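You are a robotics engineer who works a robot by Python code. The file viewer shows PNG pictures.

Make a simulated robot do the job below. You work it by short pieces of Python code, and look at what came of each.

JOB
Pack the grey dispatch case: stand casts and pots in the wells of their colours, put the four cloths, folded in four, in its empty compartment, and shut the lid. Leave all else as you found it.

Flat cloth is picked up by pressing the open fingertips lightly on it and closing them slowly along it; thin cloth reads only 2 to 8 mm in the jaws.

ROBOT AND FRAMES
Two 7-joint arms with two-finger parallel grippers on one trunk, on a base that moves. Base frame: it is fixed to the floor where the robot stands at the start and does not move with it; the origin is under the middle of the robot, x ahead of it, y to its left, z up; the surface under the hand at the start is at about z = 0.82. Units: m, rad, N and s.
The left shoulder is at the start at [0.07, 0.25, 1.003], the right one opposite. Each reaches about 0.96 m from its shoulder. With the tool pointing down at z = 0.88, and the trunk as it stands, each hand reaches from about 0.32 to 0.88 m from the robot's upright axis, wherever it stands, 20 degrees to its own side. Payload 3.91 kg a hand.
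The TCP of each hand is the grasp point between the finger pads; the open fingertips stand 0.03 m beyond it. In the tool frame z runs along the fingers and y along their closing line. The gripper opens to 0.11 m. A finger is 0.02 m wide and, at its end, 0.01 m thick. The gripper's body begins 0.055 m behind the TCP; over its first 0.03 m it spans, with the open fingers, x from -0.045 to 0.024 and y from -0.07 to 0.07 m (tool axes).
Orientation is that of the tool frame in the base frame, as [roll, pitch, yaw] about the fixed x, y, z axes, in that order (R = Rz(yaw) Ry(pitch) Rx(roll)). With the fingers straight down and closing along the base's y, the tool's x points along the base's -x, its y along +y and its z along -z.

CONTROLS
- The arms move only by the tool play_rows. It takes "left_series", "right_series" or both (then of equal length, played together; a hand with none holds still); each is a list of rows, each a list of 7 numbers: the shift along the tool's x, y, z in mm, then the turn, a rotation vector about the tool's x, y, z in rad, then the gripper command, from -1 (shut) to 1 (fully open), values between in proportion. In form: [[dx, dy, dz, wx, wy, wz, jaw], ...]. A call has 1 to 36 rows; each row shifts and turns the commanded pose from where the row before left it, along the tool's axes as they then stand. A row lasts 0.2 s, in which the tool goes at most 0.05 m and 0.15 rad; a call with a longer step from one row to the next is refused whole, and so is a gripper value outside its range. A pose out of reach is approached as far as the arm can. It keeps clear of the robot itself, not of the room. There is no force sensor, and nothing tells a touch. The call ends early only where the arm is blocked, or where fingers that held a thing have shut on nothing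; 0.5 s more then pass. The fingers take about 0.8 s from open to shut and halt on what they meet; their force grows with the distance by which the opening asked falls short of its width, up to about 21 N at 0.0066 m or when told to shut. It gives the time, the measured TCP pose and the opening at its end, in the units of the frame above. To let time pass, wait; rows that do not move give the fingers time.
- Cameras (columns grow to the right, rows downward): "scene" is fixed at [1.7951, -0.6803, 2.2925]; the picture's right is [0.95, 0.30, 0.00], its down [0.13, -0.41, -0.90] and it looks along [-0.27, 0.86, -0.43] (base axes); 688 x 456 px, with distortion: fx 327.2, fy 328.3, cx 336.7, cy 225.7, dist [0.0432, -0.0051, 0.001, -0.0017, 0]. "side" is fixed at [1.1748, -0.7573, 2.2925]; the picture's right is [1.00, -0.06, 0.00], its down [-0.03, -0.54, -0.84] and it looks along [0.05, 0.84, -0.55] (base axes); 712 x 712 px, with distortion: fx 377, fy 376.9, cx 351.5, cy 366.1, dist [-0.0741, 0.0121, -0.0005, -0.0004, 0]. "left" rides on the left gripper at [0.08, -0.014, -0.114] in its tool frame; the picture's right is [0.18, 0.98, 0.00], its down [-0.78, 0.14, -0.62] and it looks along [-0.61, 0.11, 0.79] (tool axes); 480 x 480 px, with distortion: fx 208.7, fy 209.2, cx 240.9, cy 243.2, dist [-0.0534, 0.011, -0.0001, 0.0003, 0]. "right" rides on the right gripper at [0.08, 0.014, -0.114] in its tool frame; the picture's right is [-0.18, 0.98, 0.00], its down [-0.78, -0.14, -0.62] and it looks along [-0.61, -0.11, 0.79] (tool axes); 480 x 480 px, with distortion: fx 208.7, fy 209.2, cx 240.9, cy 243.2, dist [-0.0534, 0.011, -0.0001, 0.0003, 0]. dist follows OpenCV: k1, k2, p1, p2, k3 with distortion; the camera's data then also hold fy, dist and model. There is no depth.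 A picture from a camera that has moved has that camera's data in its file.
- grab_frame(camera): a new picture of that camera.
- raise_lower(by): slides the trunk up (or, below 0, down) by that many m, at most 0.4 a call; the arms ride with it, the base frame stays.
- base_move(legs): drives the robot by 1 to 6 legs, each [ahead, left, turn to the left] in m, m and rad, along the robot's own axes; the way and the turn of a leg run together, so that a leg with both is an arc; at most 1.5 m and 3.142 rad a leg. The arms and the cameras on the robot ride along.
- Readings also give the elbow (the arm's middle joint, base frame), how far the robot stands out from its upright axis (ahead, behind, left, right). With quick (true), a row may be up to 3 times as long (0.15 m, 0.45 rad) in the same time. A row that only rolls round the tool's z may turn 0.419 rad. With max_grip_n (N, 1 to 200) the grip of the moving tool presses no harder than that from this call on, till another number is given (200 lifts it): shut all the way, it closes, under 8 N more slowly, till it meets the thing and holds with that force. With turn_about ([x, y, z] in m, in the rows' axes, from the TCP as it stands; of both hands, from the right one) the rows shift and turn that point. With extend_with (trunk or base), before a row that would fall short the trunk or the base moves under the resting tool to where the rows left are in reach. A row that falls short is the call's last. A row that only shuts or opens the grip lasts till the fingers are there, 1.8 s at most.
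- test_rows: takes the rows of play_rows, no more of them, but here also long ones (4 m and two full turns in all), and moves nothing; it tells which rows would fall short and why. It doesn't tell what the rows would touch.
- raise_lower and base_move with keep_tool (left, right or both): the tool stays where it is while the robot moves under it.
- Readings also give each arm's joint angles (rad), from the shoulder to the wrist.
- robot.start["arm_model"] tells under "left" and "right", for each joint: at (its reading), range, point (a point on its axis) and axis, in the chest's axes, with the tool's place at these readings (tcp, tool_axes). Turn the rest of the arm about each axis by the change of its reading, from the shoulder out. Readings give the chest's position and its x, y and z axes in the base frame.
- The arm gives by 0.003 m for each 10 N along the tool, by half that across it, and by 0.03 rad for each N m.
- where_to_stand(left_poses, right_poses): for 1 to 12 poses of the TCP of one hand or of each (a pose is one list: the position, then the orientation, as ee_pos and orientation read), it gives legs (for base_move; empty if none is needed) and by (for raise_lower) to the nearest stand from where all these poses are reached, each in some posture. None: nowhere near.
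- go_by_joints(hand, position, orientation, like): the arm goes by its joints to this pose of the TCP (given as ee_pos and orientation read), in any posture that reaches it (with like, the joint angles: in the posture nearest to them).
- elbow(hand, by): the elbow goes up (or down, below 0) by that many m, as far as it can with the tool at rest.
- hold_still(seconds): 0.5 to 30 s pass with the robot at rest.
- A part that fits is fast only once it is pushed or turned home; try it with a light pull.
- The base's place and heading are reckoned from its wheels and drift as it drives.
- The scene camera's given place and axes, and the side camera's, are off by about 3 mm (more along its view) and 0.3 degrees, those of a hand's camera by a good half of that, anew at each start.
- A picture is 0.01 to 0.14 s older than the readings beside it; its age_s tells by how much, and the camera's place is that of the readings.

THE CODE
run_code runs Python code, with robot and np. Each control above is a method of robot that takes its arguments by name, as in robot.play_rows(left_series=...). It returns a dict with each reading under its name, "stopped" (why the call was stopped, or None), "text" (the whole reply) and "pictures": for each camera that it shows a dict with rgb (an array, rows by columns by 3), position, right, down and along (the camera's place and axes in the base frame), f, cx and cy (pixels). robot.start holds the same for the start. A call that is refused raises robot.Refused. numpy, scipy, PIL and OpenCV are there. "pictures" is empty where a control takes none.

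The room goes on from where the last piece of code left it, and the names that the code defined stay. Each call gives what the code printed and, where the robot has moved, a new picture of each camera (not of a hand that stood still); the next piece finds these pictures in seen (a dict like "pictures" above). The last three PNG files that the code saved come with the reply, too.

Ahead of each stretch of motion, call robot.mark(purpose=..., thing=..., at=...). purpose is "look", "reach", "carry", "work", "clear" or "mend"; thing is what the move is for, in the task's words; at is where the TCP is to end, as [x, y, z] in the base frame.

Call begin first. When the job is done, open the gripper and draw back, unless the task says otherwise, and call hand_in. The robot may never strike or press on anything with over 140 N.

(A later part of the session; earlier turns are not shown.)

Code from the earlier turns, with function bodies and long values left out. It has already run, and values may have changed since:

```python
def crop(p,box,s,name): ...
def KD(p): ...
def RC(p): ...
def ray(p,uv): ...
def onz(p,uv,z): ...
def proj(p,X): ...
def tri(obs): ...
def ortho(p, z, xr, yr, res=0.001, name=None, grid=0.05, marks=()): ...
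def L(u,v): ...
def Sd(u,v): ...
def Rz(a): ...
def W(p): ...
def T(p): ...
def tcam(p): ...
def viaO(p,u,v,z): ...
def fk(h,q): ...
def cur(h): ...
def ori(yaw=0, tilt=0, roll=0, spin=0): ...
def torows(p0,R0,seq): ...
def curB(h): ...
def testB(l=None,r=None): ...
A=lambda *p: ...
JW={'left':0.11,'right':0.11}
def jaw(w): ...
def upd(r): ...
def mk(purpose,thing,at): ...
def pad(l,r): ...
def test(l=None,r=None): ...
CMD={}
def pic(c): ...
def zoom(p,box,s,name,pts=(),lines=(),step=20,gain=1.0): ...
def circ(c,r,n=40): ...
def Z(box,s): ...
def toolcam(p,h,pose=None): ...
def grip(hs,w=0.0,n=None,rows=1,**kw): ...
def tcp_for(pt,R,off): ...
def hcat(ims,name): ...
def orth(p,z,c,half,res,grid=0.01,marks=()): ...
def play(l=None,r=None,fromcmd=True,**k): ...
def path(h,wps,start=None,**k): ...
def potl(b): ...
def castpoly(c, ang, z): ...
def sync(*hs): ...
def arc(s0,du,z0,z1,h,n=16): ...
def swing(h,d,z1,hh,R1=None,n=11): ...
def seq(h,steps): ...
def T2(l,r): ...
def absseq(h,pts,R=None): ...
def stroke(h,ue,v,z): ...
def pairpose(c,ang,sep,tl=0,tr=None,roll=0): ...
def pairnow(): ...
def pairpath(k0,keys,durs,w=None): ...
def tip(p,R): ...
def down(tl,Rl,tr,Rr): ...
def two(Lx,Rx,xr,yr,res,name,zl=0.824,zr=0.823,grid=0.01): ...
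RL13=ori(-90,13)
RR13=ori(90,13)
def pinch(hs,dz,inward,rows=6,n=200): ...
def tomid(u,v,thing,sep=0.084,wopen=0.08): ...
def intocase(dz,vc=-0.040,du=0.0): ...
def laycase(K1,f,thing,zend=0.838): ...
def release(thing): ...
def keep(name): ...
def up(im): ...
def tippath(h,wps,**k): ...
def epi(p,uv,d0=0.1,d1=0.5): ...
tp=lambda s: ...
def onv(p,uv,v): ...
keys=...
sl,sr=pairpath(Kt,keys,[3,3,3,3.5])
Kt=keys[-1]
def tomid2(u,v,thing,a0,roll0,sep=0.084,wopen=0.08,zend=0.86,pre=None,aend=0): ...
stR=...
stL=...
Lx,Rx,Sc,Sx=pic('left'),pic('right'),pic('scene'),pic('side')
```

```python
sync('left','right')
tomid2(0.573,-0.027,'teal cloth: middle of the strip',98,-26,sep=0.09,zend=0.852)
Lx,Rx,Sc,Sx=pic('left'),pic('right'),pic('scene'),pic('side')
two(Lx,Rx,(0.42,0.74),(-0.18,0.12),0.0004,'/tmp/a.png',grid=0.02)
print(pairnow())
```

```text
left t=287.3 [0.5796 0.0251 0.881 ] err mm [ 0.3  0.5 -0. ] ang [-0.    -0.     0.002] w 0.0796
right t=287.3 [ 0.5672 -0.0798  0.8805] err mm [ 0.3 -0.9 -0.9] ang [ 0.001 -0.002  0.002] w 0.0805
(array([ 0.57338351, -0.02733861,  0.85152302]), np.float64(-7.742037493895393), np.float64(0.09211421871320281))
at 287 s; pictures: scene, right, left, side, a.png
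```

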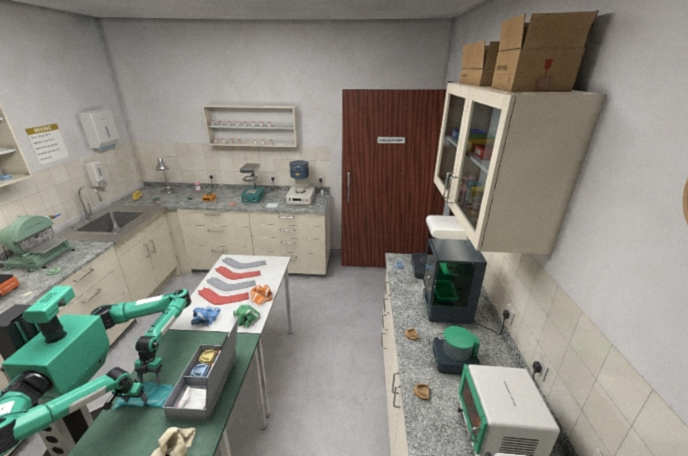

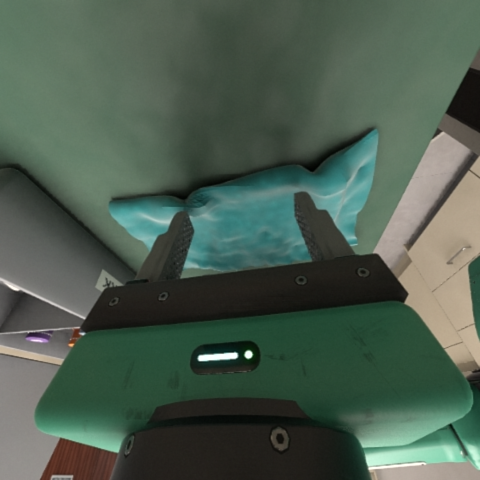

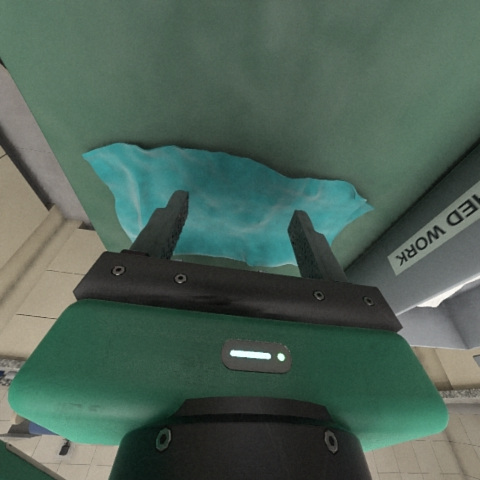

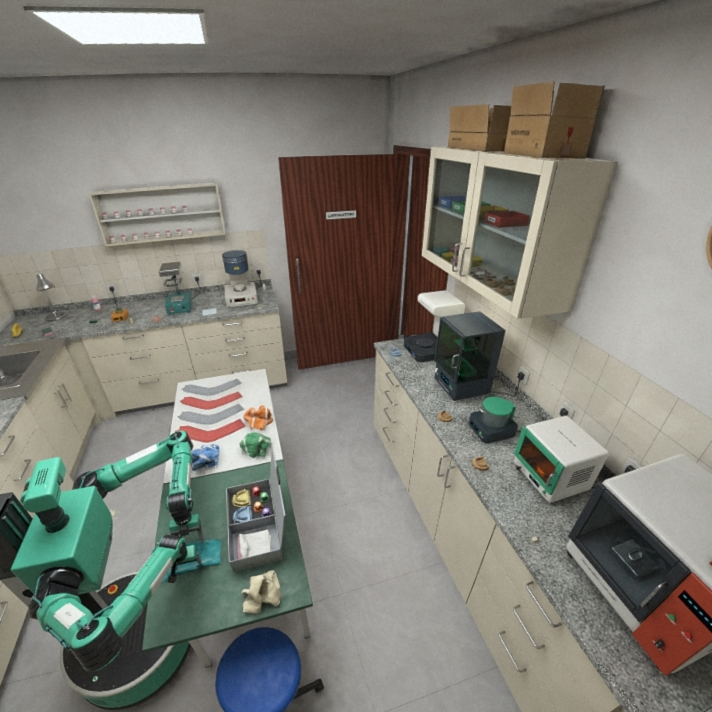

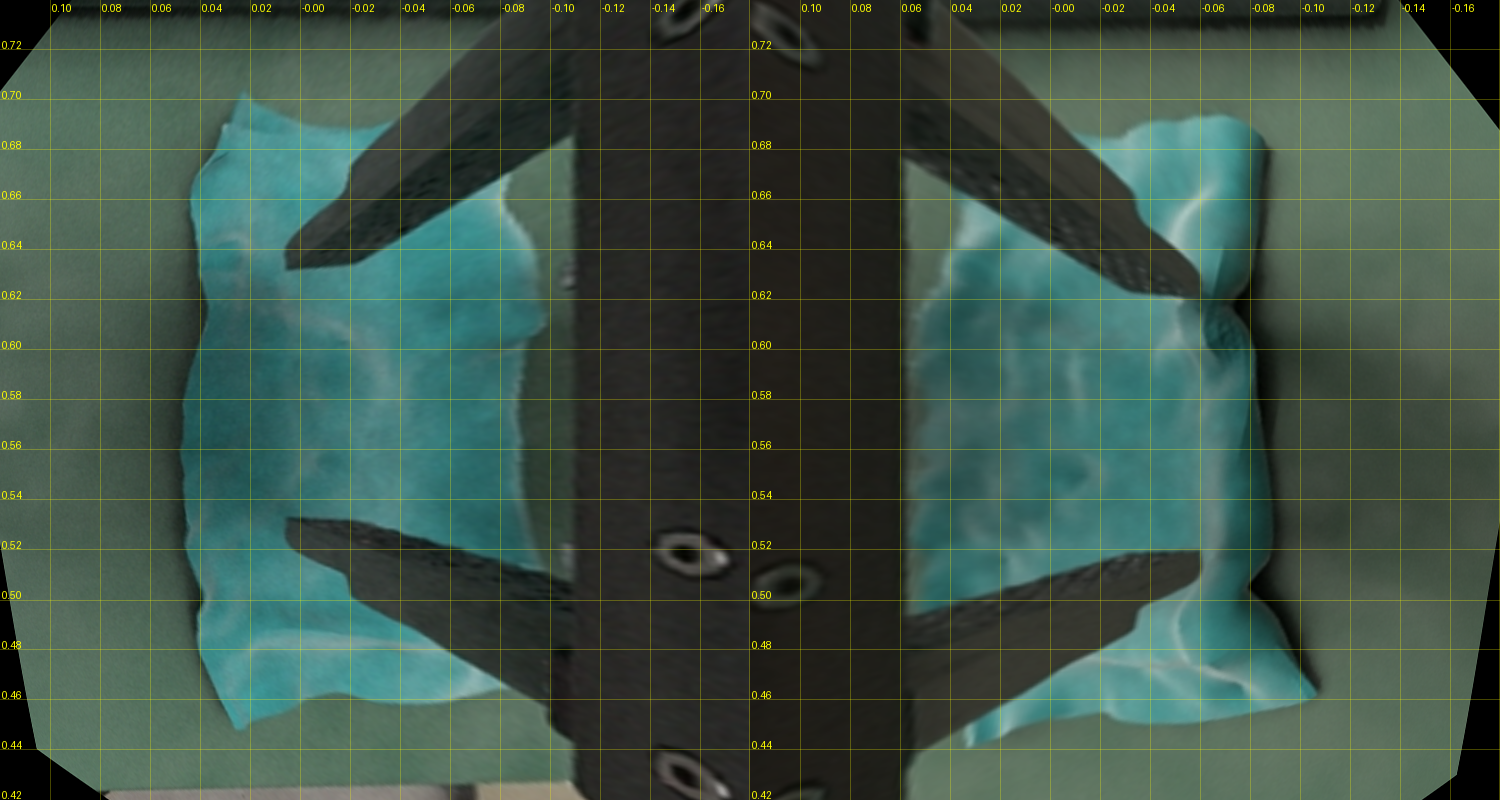

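```python
tl_=[0.5745,0.0175,0.8228]; tr_=[0.5705,-0.0665,0.8219]
mk('reach','teal cloth: middle of the strip',tip(tr_,RR13))
down(tl_,RL13,tr_,RR13)
mk('work','teal cloth: pinch the middle for the second fold',tip(tr_,RR13))
pinch(['left','right'],{'left':-0.0012,'right':-0.0012},{'left':(0,0,0),'right':(0,0,0)},rows=5)
Lx,Rx=pic('left'),pic('right')
hcat([zoom(Lx,(80,100,400,300),3,None,step=20,gain=1.2),zoom(Rx,(80,100,400,300),3,None,step=20,gain=1.2)],'/tmp/b.png')
```

```text
left t=288.9 [0.5748 0.0243 0.8521] err mm [0.3 0.1 0.1] ang [-0.    -0.     0.002] w 0.0796
right t=288.9 [ 0.5704 -0.0728  0.8519] err mm [-0.1  0.4  0.8] ang [ 0.003 -0.002  0.002] w 0.0795
left t=301.9 [0.5747 0.0239 0.8514] err mm [ 0.2 -0.3  0.6] ang [-0.003  0.003  0.003] w 0.0034
right t=301.9 [ 0.5706 -0.0728  0.8517] err mm [0.1 0.5 1.8] ang [ 0.003  0.002 -0.001] w 0.0085
at 302 s; pictures: scene, right, left, side, b.png
```

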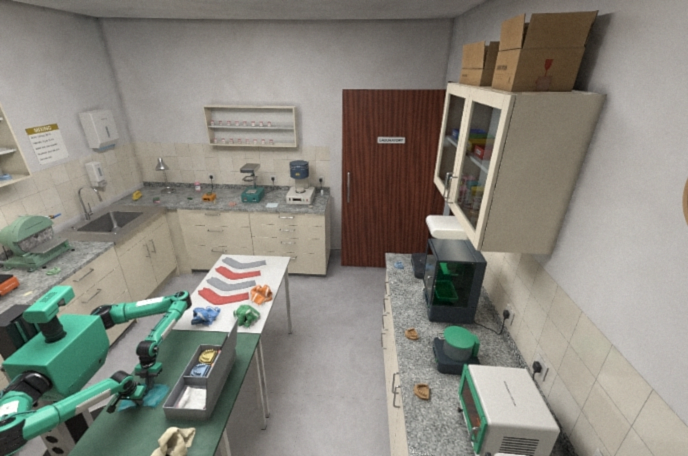

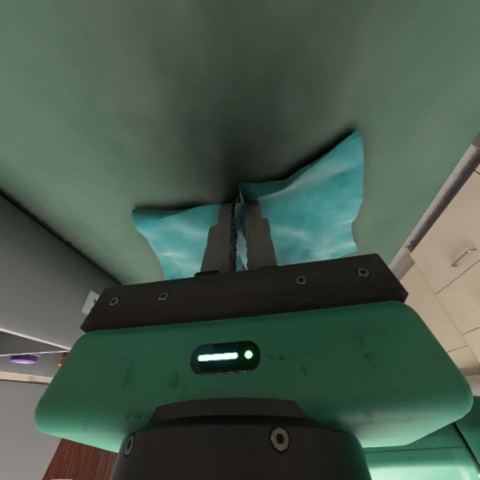

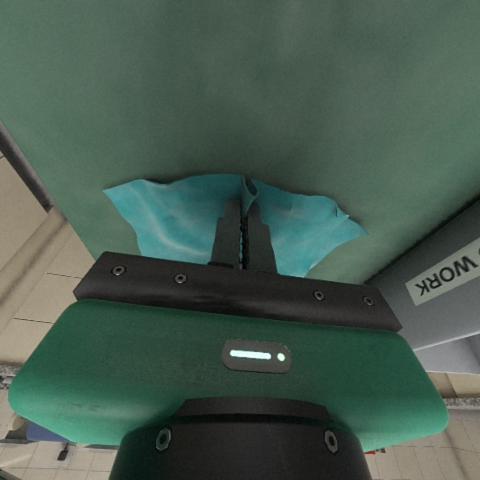

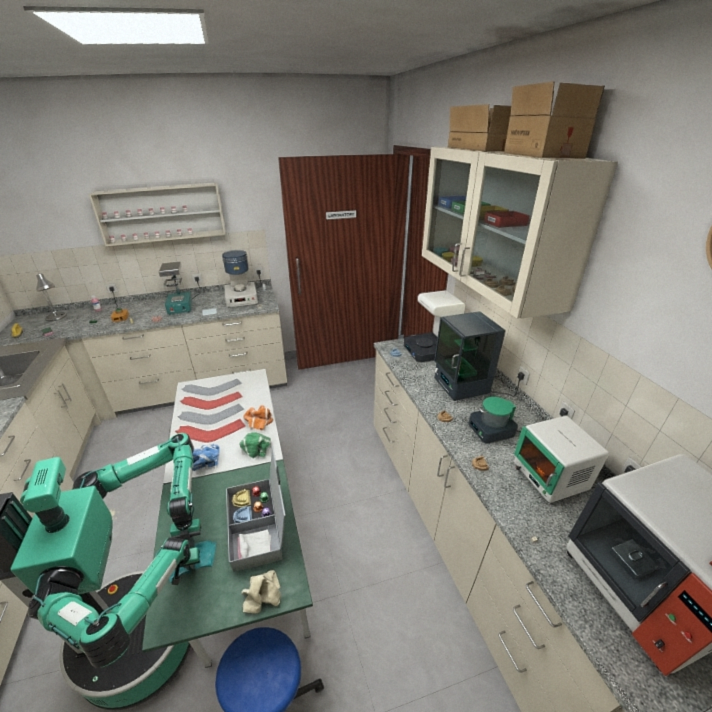

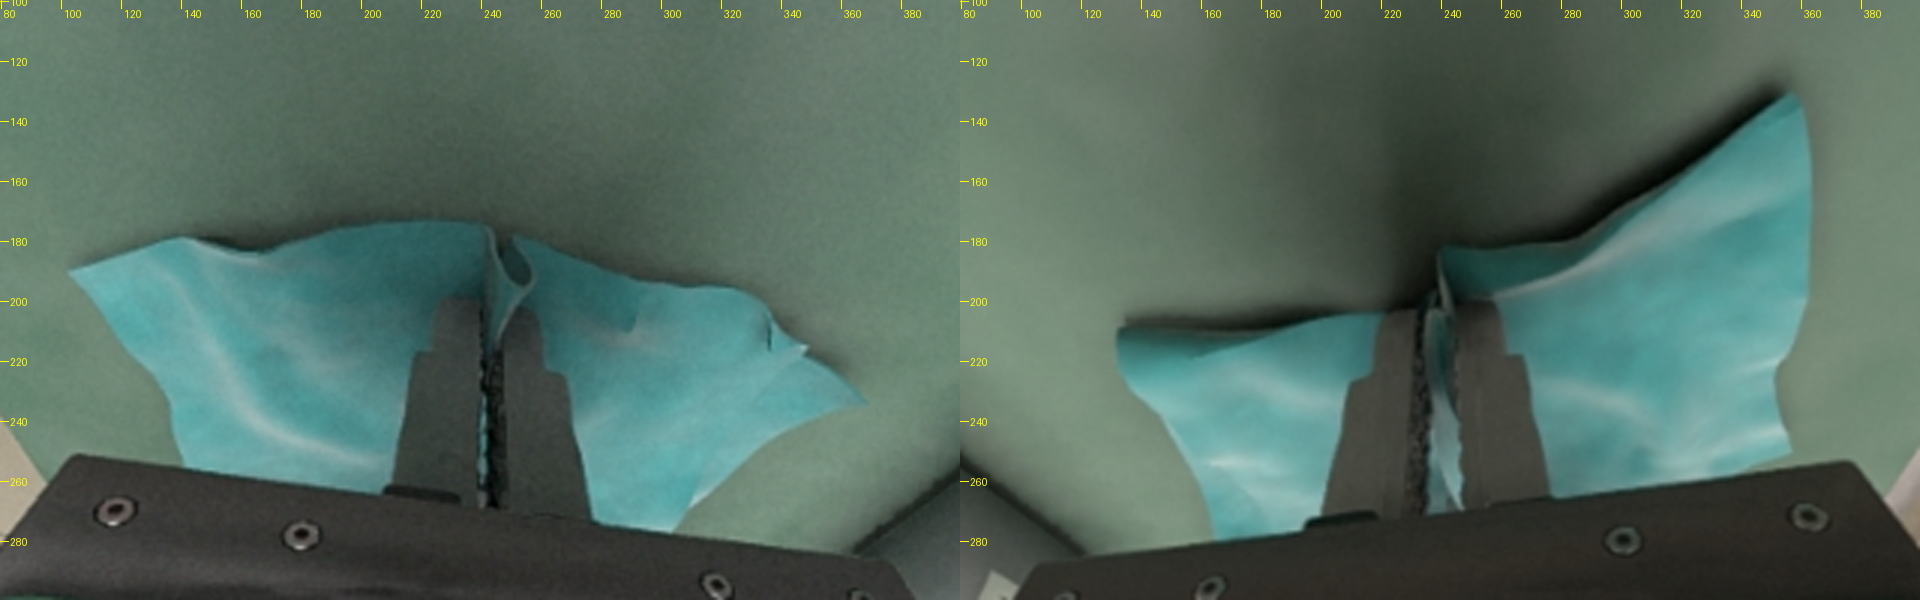

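```python
c,a,sep=pairnow(); print(c,a,sep)
sl,sr=pairpath([*c,0,sep,13,13,0],[[c[0]+0.003,c[1],0.89,0,sep,13,13,0]],[5])
mk('carry','teal cloth',sr[-1][0])
play(sl,sr)
Lx,Rx,Sc,Sx=pic('left'),pic('right'),pic('scene'),pic('side')
hcat([zoom(Lx,(140,100,340,300),4.8,None,step=20,gain=1.4),zoom(Rx,(140,100,340,300),4.8,None,step=20,gain=1.4)],'/tmp/a.png')
hcat([zoom(Sc,(100,360,190,430),10,None,step=10,gain=1.3),zoom(Sx,(145,520,235,590),10,None,step=10,gain=1.3)],'/tmp/b.png')
```

```text
[ 0.5725  -0.0245   0.82115] -2.726310993906268 0.08409518416651456
left t=303.4 [0.5774 0.0244 0.9199] err mm [-0.1  0.2  0.2] ang [-0.003  0.005  0.003] w 0.0034
right t=303.4 [ 0.5728 -0.0722  0.9187] err mm [-0.7  1.  -0.1] ang [ 0.003 -0.003 -0.   ] w 0.0042
at 303 s; pictures: scene, right, left, side, a.png, b.png
```

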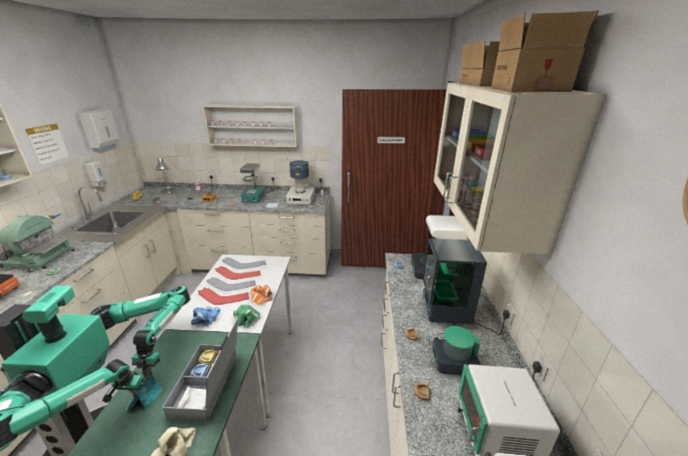

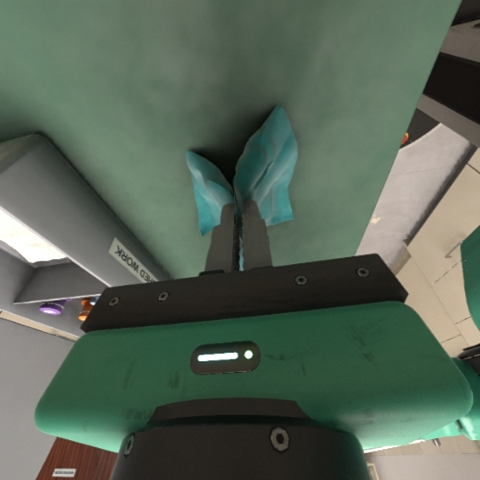

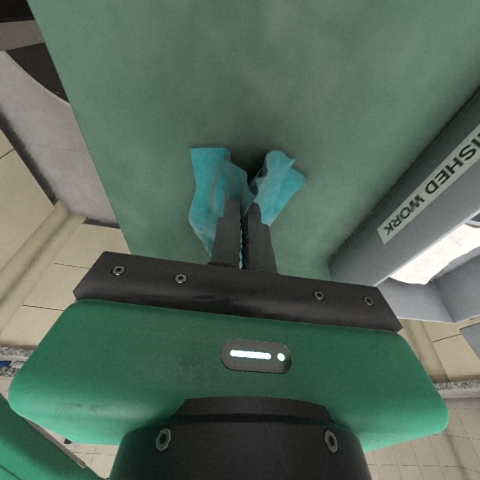

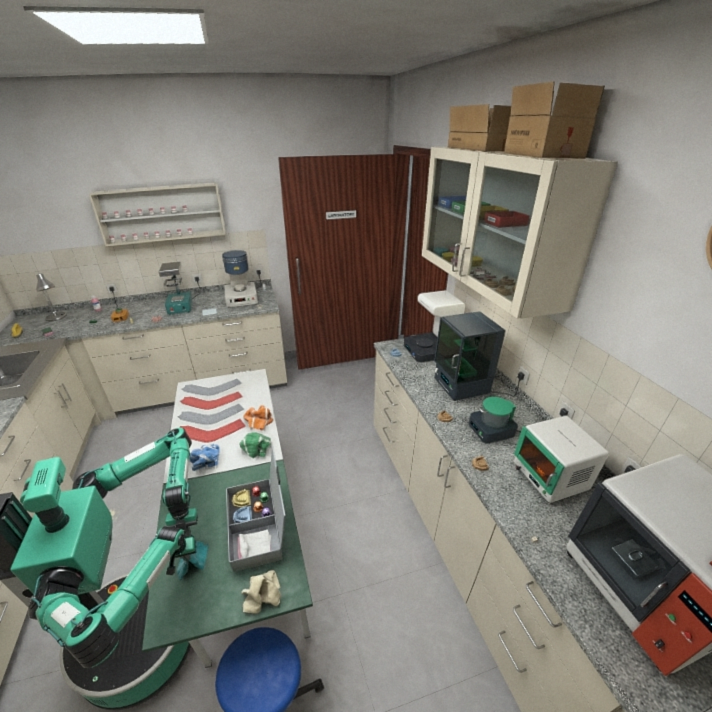

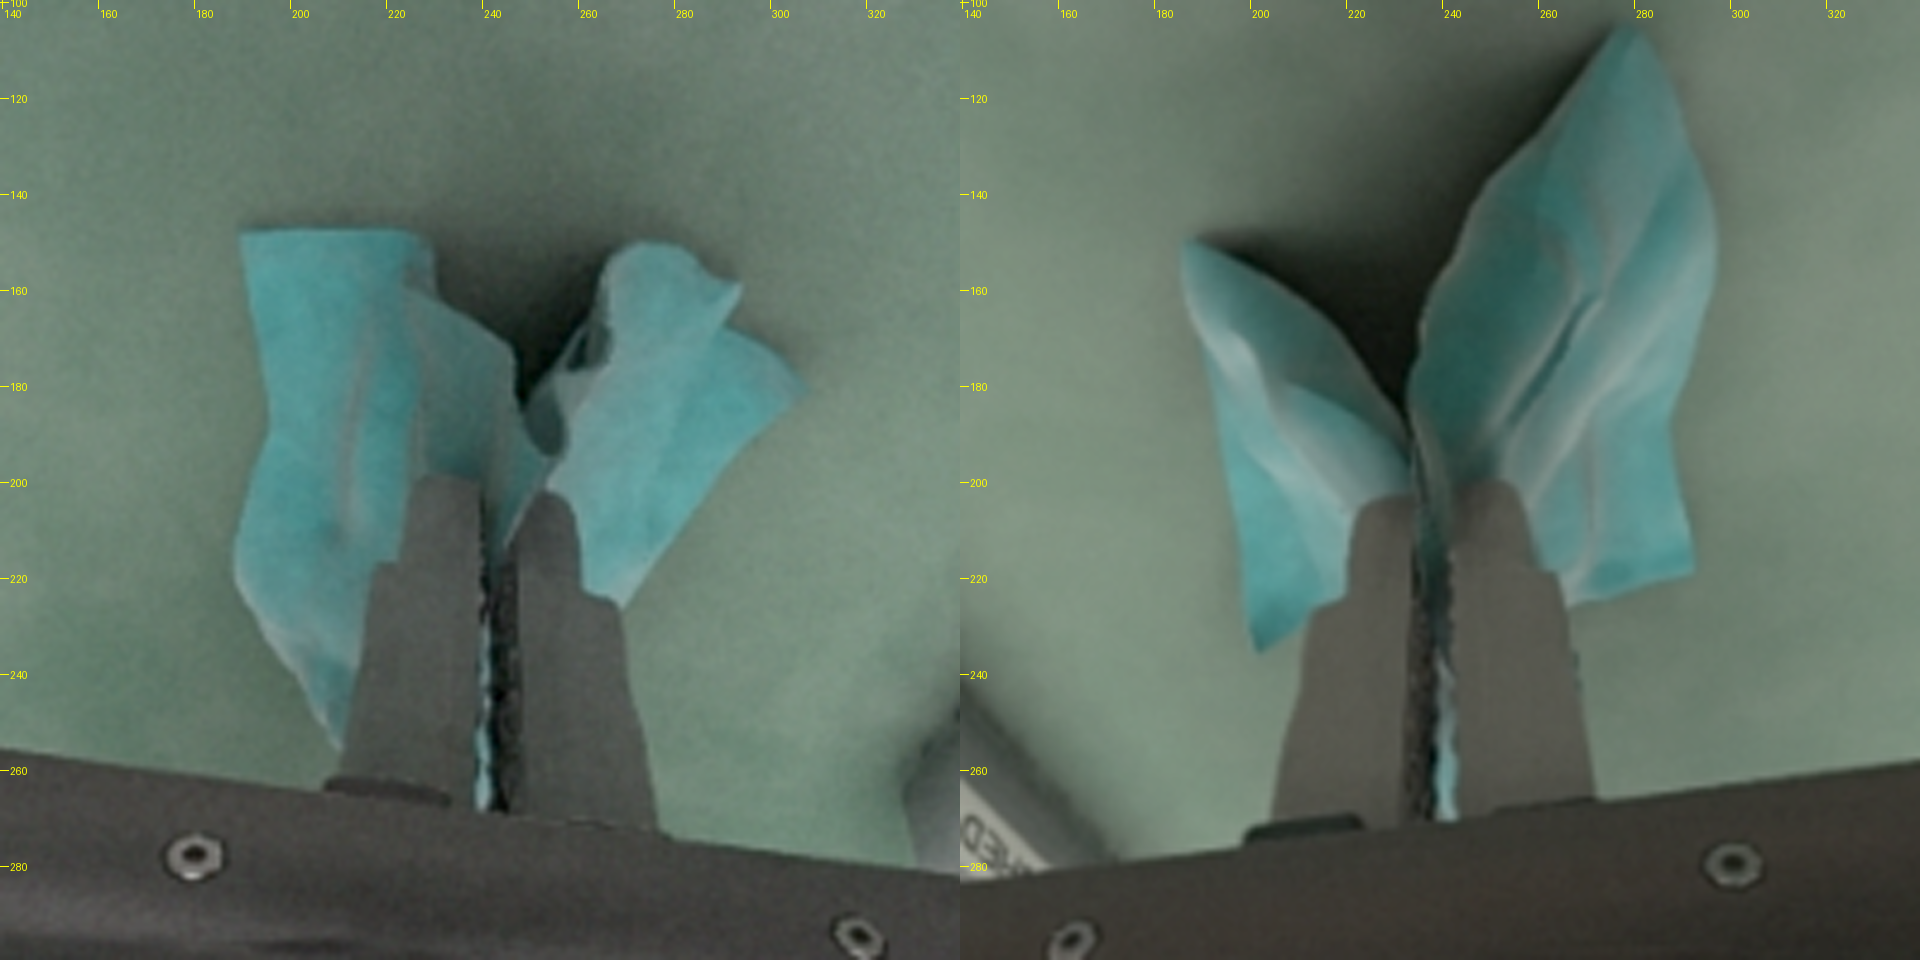

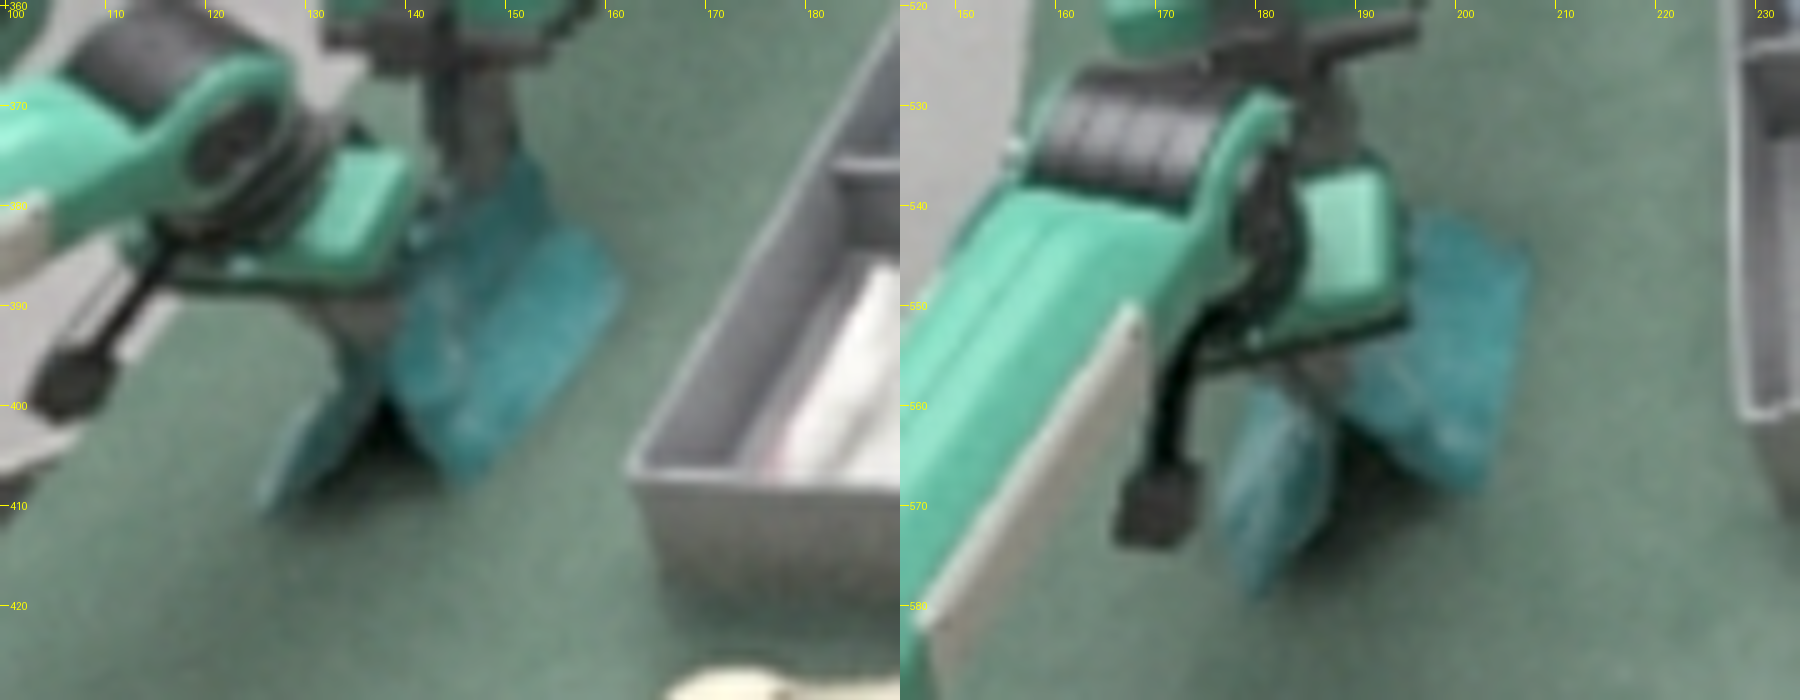

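```python
c,a,sep=pairnow(); vc=-0.040
k0=[*c,0,sep,13,13,0]
keys=[[c[0]+0.03,c[1]-0.003,0.975,0,sep,13,13,0],[0.71,vc+0.002,1.015,0,sep,13,13,5],[0.805,vc,1.005,0,sep,13,13,12],[0.85,vc,0.972,0,sep,13,13,18]]
sl,sr=pairpath(k0,keys,[3.5,4,3.5,4]); print(test(sl,sr))
mk('carry','teal cloth',sr[-1][0])
play(sl,sr); Kt=keys[-1]
Lx,Rx,Sc,Sx=pic('left'),pic('right'),pic('scene'),pic('side')
hcat([zoom(Lx,(120,60,360,300),4,None,step=20,gain=1.2),zoom(Rx,(120,60,360,300),4,None,step=20,gain=1.2)],'/tmp/a.png')
hcat([zoom(Sc,(140,350,230,430),10,None,step=10,gain=1.3),zoom(Sx,(205,500,295,580),10,None,step=10,gain=1.3)],'/tmp/b.png')
```

```text
every row is in reach
left t=306.9 [0.8432 0.008  1.0001] err mm [ 0.3 -0.7 -0.2] ang [ 0.002 -0.001 -0.001] w 0.0034
right t=306.9 [ 0.8382 -0.0883  0.9997] err mm [-0.7  0.5  0.3] ang [-0.003  0.001 -0.   ] w 0.0042
at 308 s; pictures: scene, right, left, side, a.png, b.png
```

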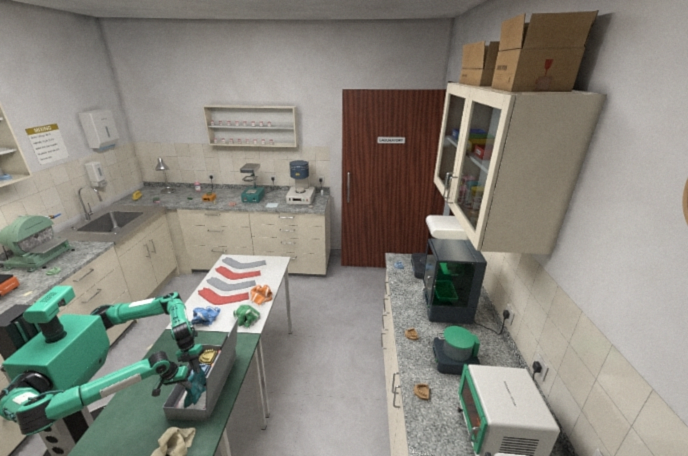

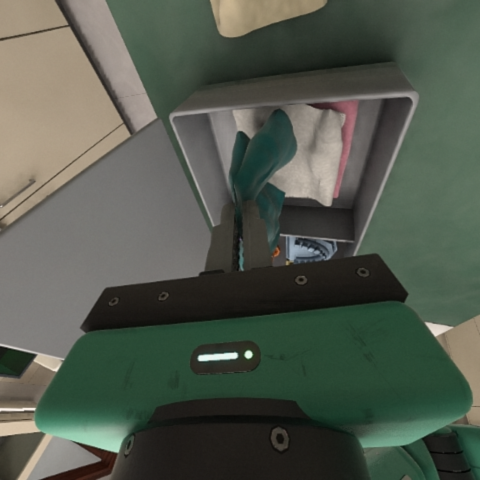

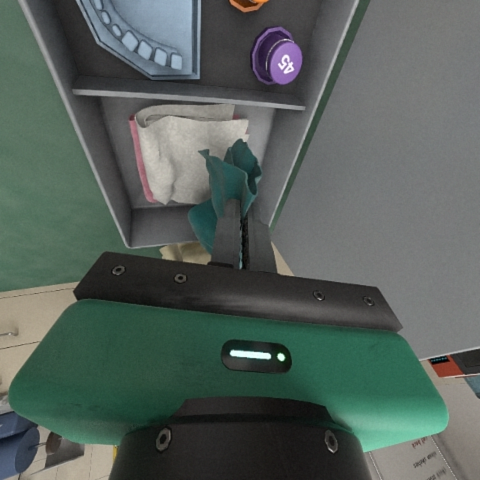

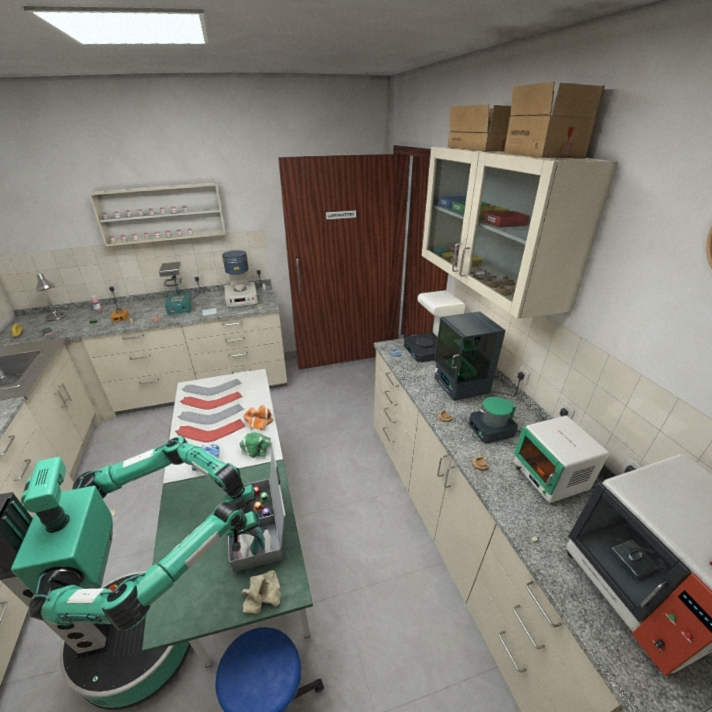

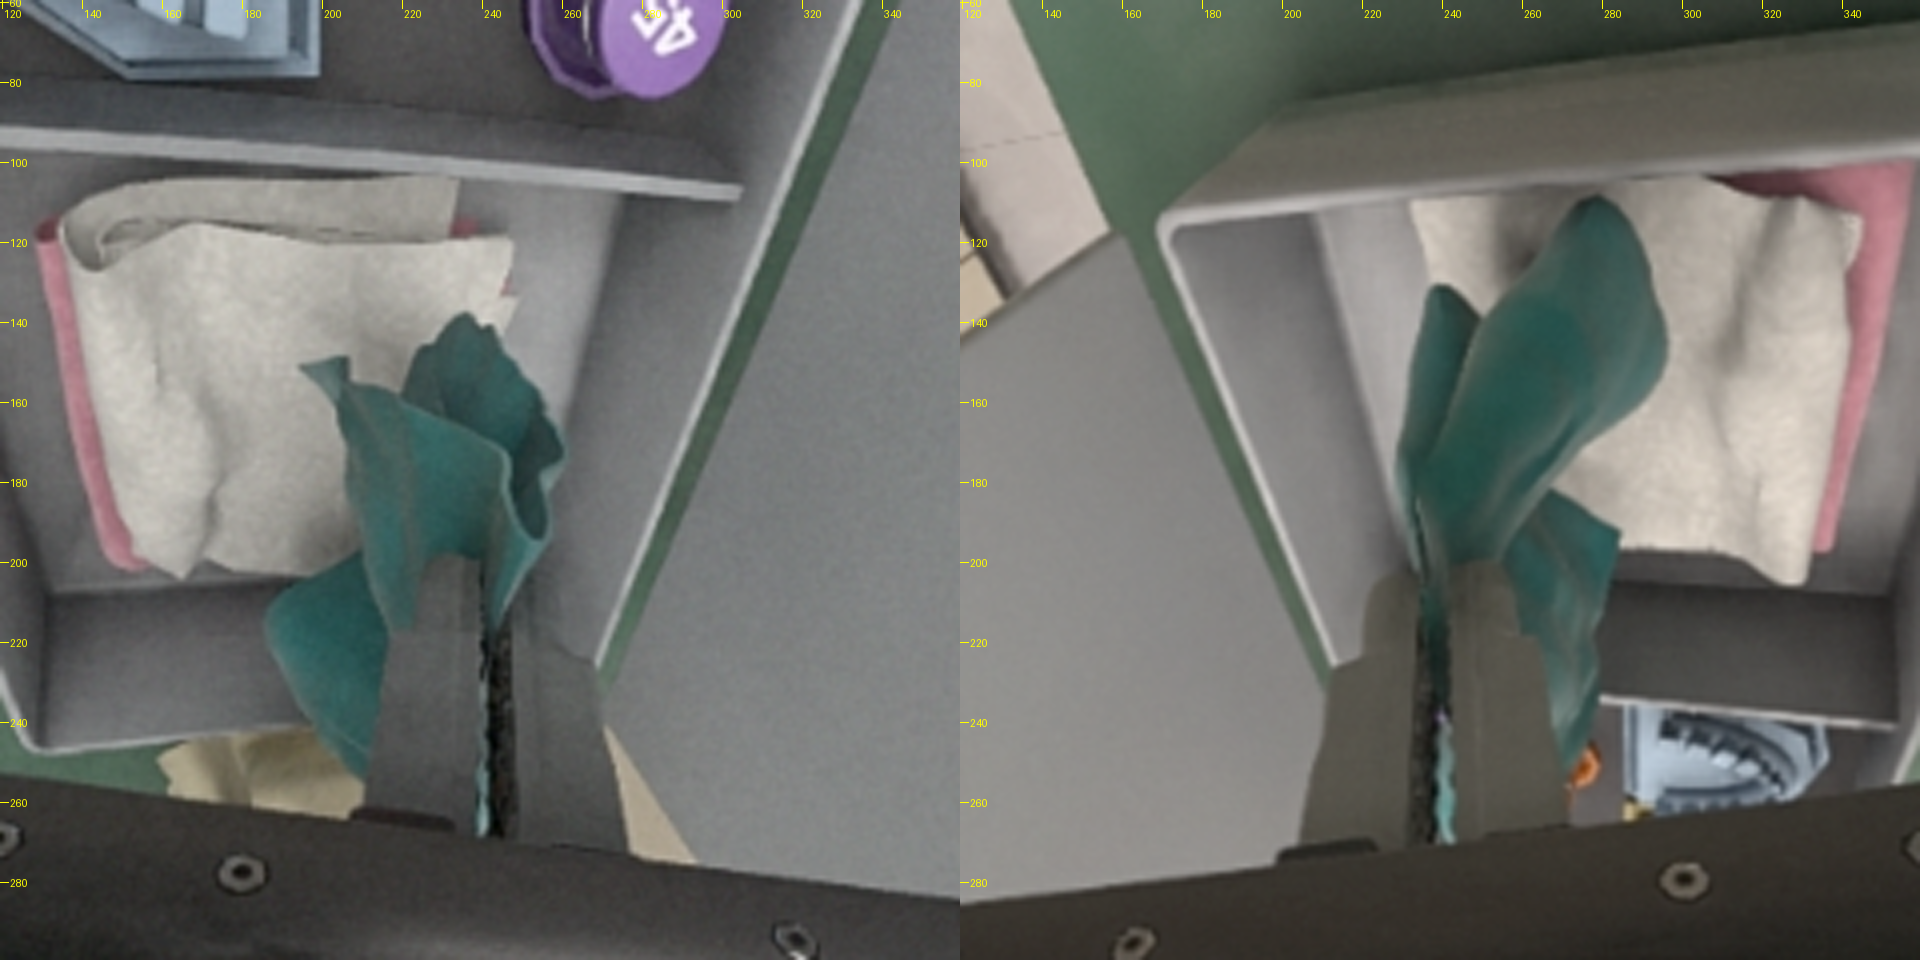

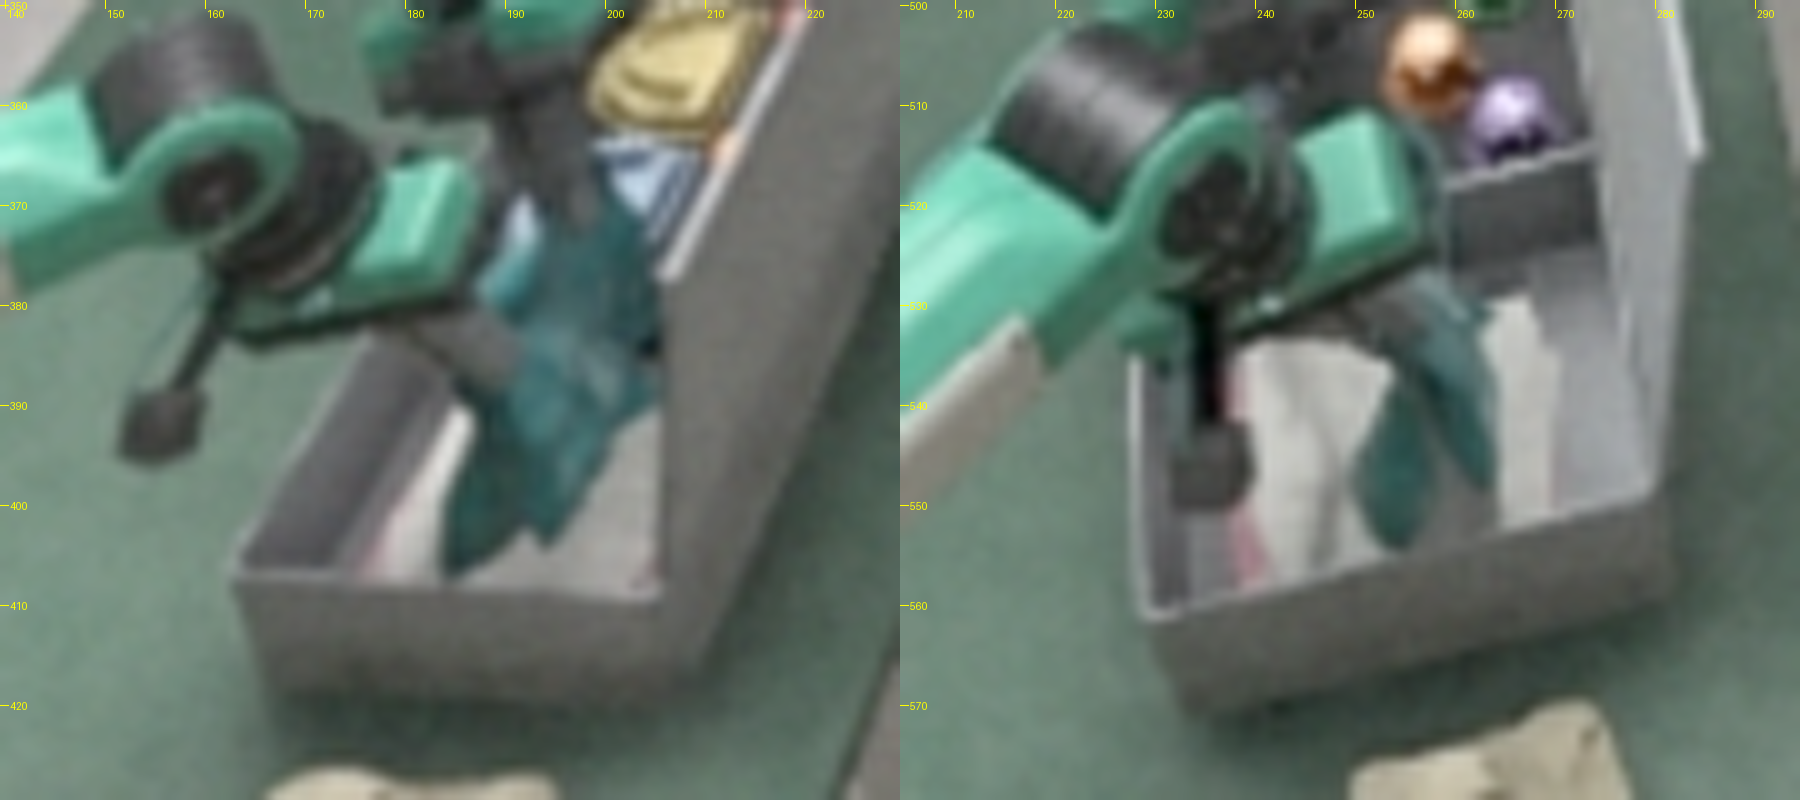

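```python
print('near R',tri([(Rx,(279,108)),(Sc,(185,407)),(Sx,(254,554))]))
print('near L',tri([(Lx,(195,151)),(Rx,(284,192))]))
print('far R',tri([(Rx,(239,130)),(Sc,(194,404)),(Sx,(264,549))]))
print('far L',[onz(Lx,(236,137),z).round(3) for z in (0.88,0.9,0.92)])
print('bulge',tri([(Lx,(186,214)),(Rx,(296,146))]))
print('white crease L',tri([(Lx,(143,127)),(Rx,(326,205))]),'R',tri([(Lx,(165,203)),(Rx,(344,115))]))
print('white far L',[onz(Lx,(247,119),z).round(3) for z in (0.83,0.84)], 'R',[onz(Rx,(232,109),z).round(3) for z in (0.83,0.84)])
```

```text
near R (array([ 0.83156026, -0.12195183,  0.89558965]), [array([-4.4,  6.3]), array([-0.9,  2.1]), array([-0.7, -0.9])])
near L (array([ 0.83176198, -0.01194962,  0.85925772]), [array([-0.6, -0.1]), array([-0.5,  0. ])])
far R (array([ 0.86904388, -0.10818341,  0.8965665 ]), [array([-3.7,  3.5]), array([-0.3,  2.5]), array([-1.5, -1.5])])
far L [array([0.871, 0.015, 0.88 ]), array([0.864, 0.025, 0.9  ]), array([0.857, 0.034, 0.92 ])]
bulge (array([ 0.81664233, -0.08647962,  0.88165791]), [array([-1.4,  0. ]), array([-1.9,  0.1])])
white crease L (array([0.77861879, 0.01012798, 0.85514488]), [array([-3.2,  0. ]), array([-2.3, -0.3])]) R (array([ 0.78268136, -0.09869334,  0.84572586]), [array([-7.5,  1.1]), array([-11.2,   0.8])])
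white far L [array([0.898, 0.015, 0.83 ]), array([0.894, 0.018, 0.84 ])] R [array([ 0.893, -0.107,  0.83 ]), array([ 0.889, -0.11 ,  0.84 ])]
at 308 s; pictures: none, as the robot has not moved
```

```python
vc=-0.038
f=lambda u,z,roll:[u,vc,z,0,sep,13,13,roll]
keys=[f(0.885,0.967,25),f(0.903,0.950,30),f(0.897,0.934,31),f(0.874,0.920,30),f(0.849,0.899,25),f(0.829,0.877,15),f(0.817,0.861,4)]
sl,sr=pairpath(Kt,keys,[2.5,2,1.5,1.5,2,2,3]); print(test(sl,sr))
mk('carry','teal cloth',sr[-1][0])
play(sl,sr); Kt=keys[-1]
Lx,Rx,Sc,Sx=pic('left'),pic('right'),pic('scene'),pic('side')
hcat([zoom(Lx,(130,90,400,330),3.5,None,step=20,gain=1.4),zoom(Rx,(80,90,350,330),3.5,None,step=20,gain=1.4)],'/tmp/a.png')
```

```text
every row is in reach
left t=311.0 [0.8172 0.0101 0.8905] err mm [ 0.3 -0.6 -0.1] ang [-0.001  0.002  0.003] w 0.0034
right t=311.0 [ 0.8131 -0.0863  0.8903] err mm [0.2 0.4 0.6] ang [-0.003 -0.    -0.   ] w 0.0042
at 311 s; pictures: scene, right, left, side, a.png
```

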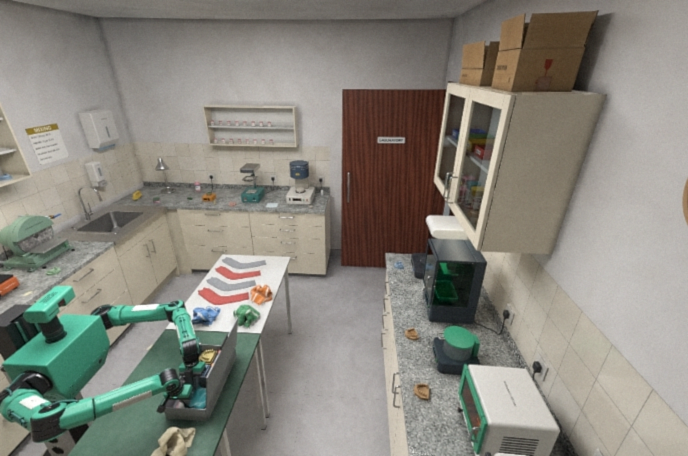

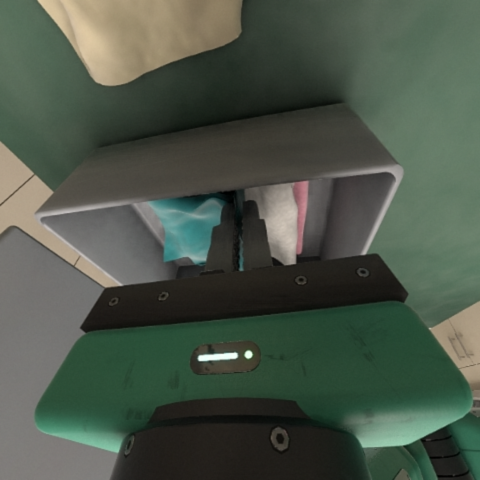

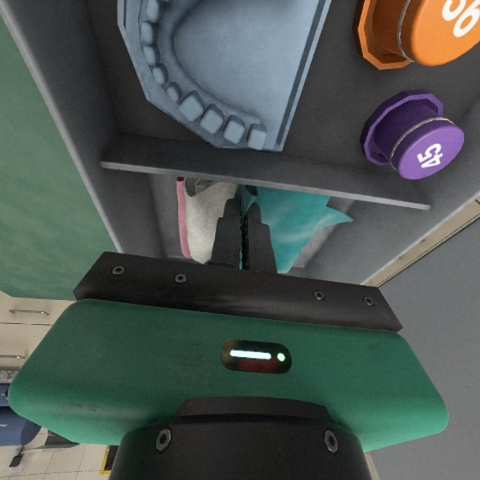

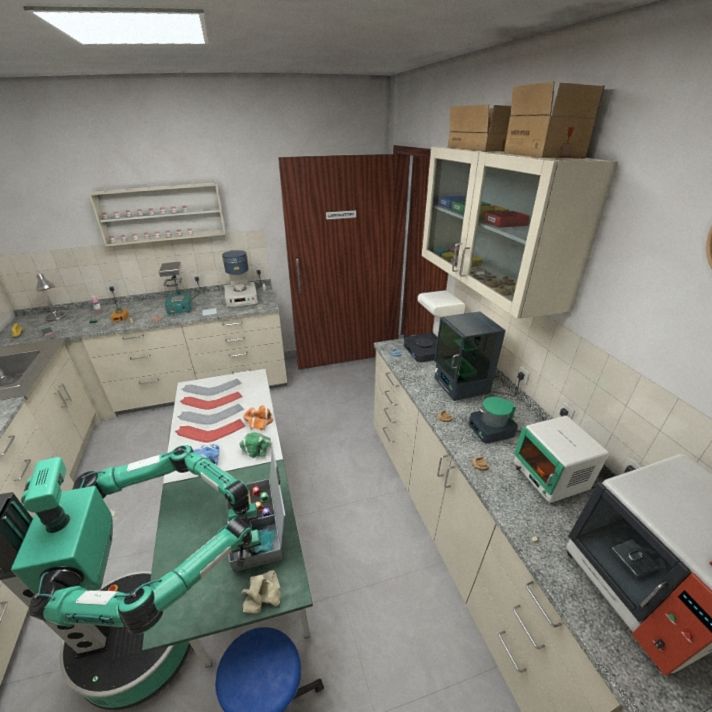

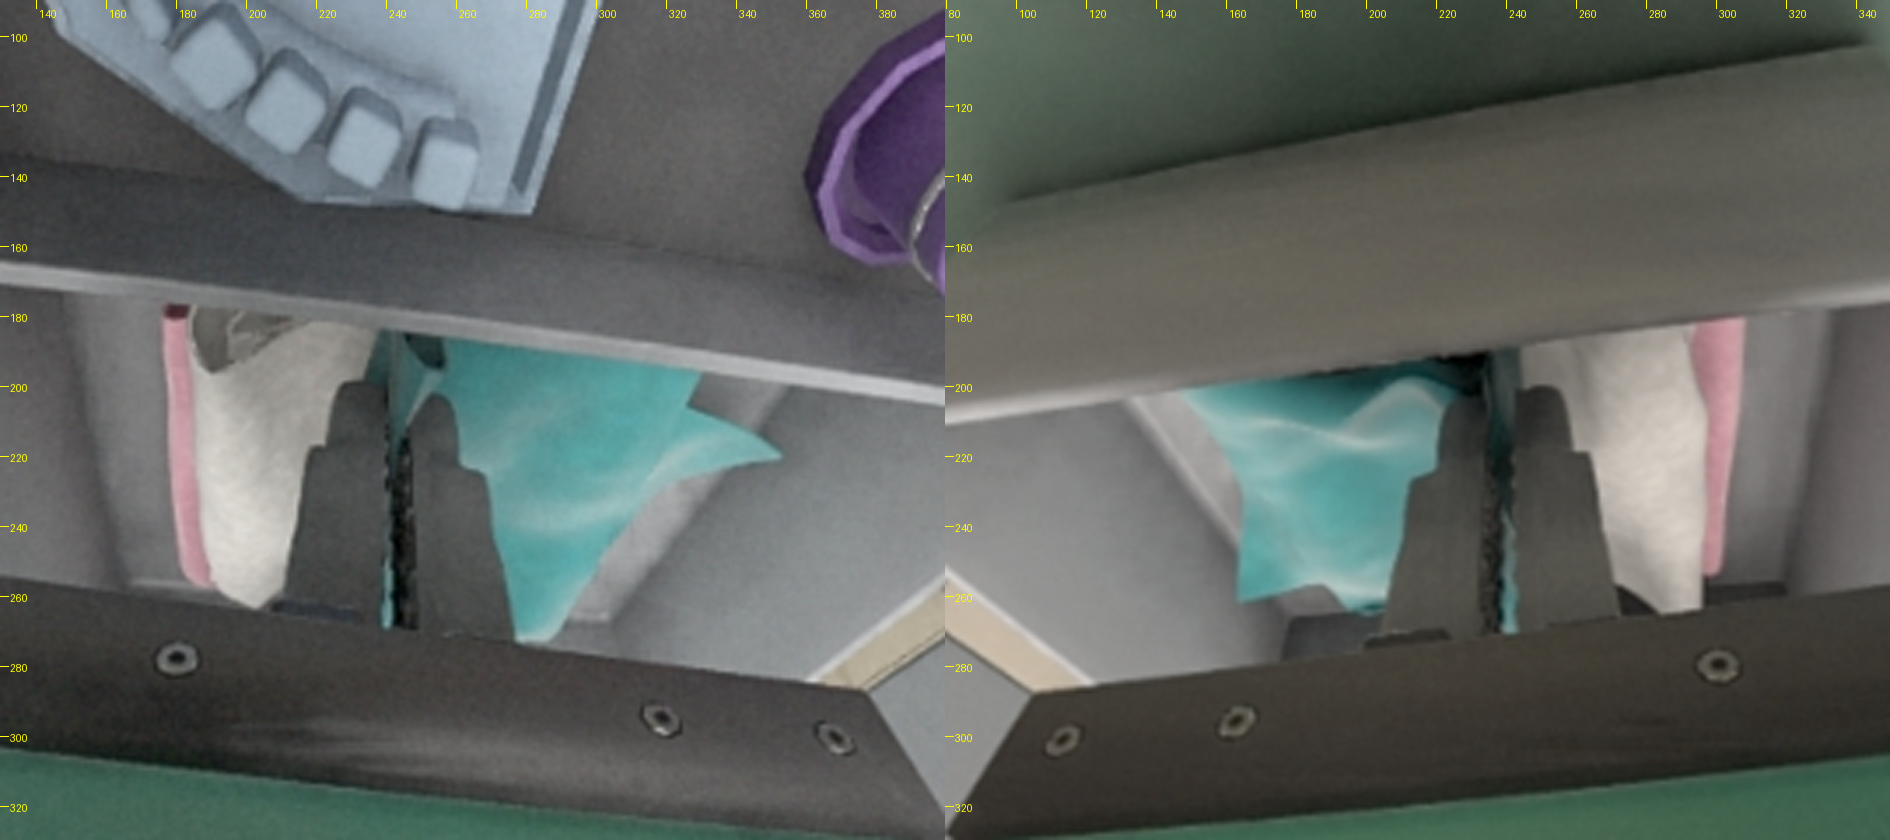

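```python
release('teal cloth')
Lx,Rx,Sc,Sx=pic('left'),pic('right'),pic('scene'),pic('side')
hcat([zoom(Lx,(130,60,400,300),3.5,None,step=20,gain=1.3),zoom(Rx,(80,60,350,300),3.5,None,step=20,gain=1.3)],'/tmp/a.png')
hcat([zoom(Sc,(140,370,230,456),10,None,step=10,gain=1.2),zoom(Sx,(215,520,305,625),8.2,None,step=10,gain=1.2)],'/tmp/b.png')
```

```text
left t=313.0 [0.7937 0.0102 0.9853] err mm [ 0.8 -0.6 -0.3] ang [-0.001  0.003  0.004] w 0.0274
right t=313.0 [ 0.7888 -0.0864  0.9859] err mm [-0.2  0.3  1.2] ang [-0.001  0.002  0.   ] w 0.0272
at 313 s; pictures: scene, right, left, side, a.png, b.png
```

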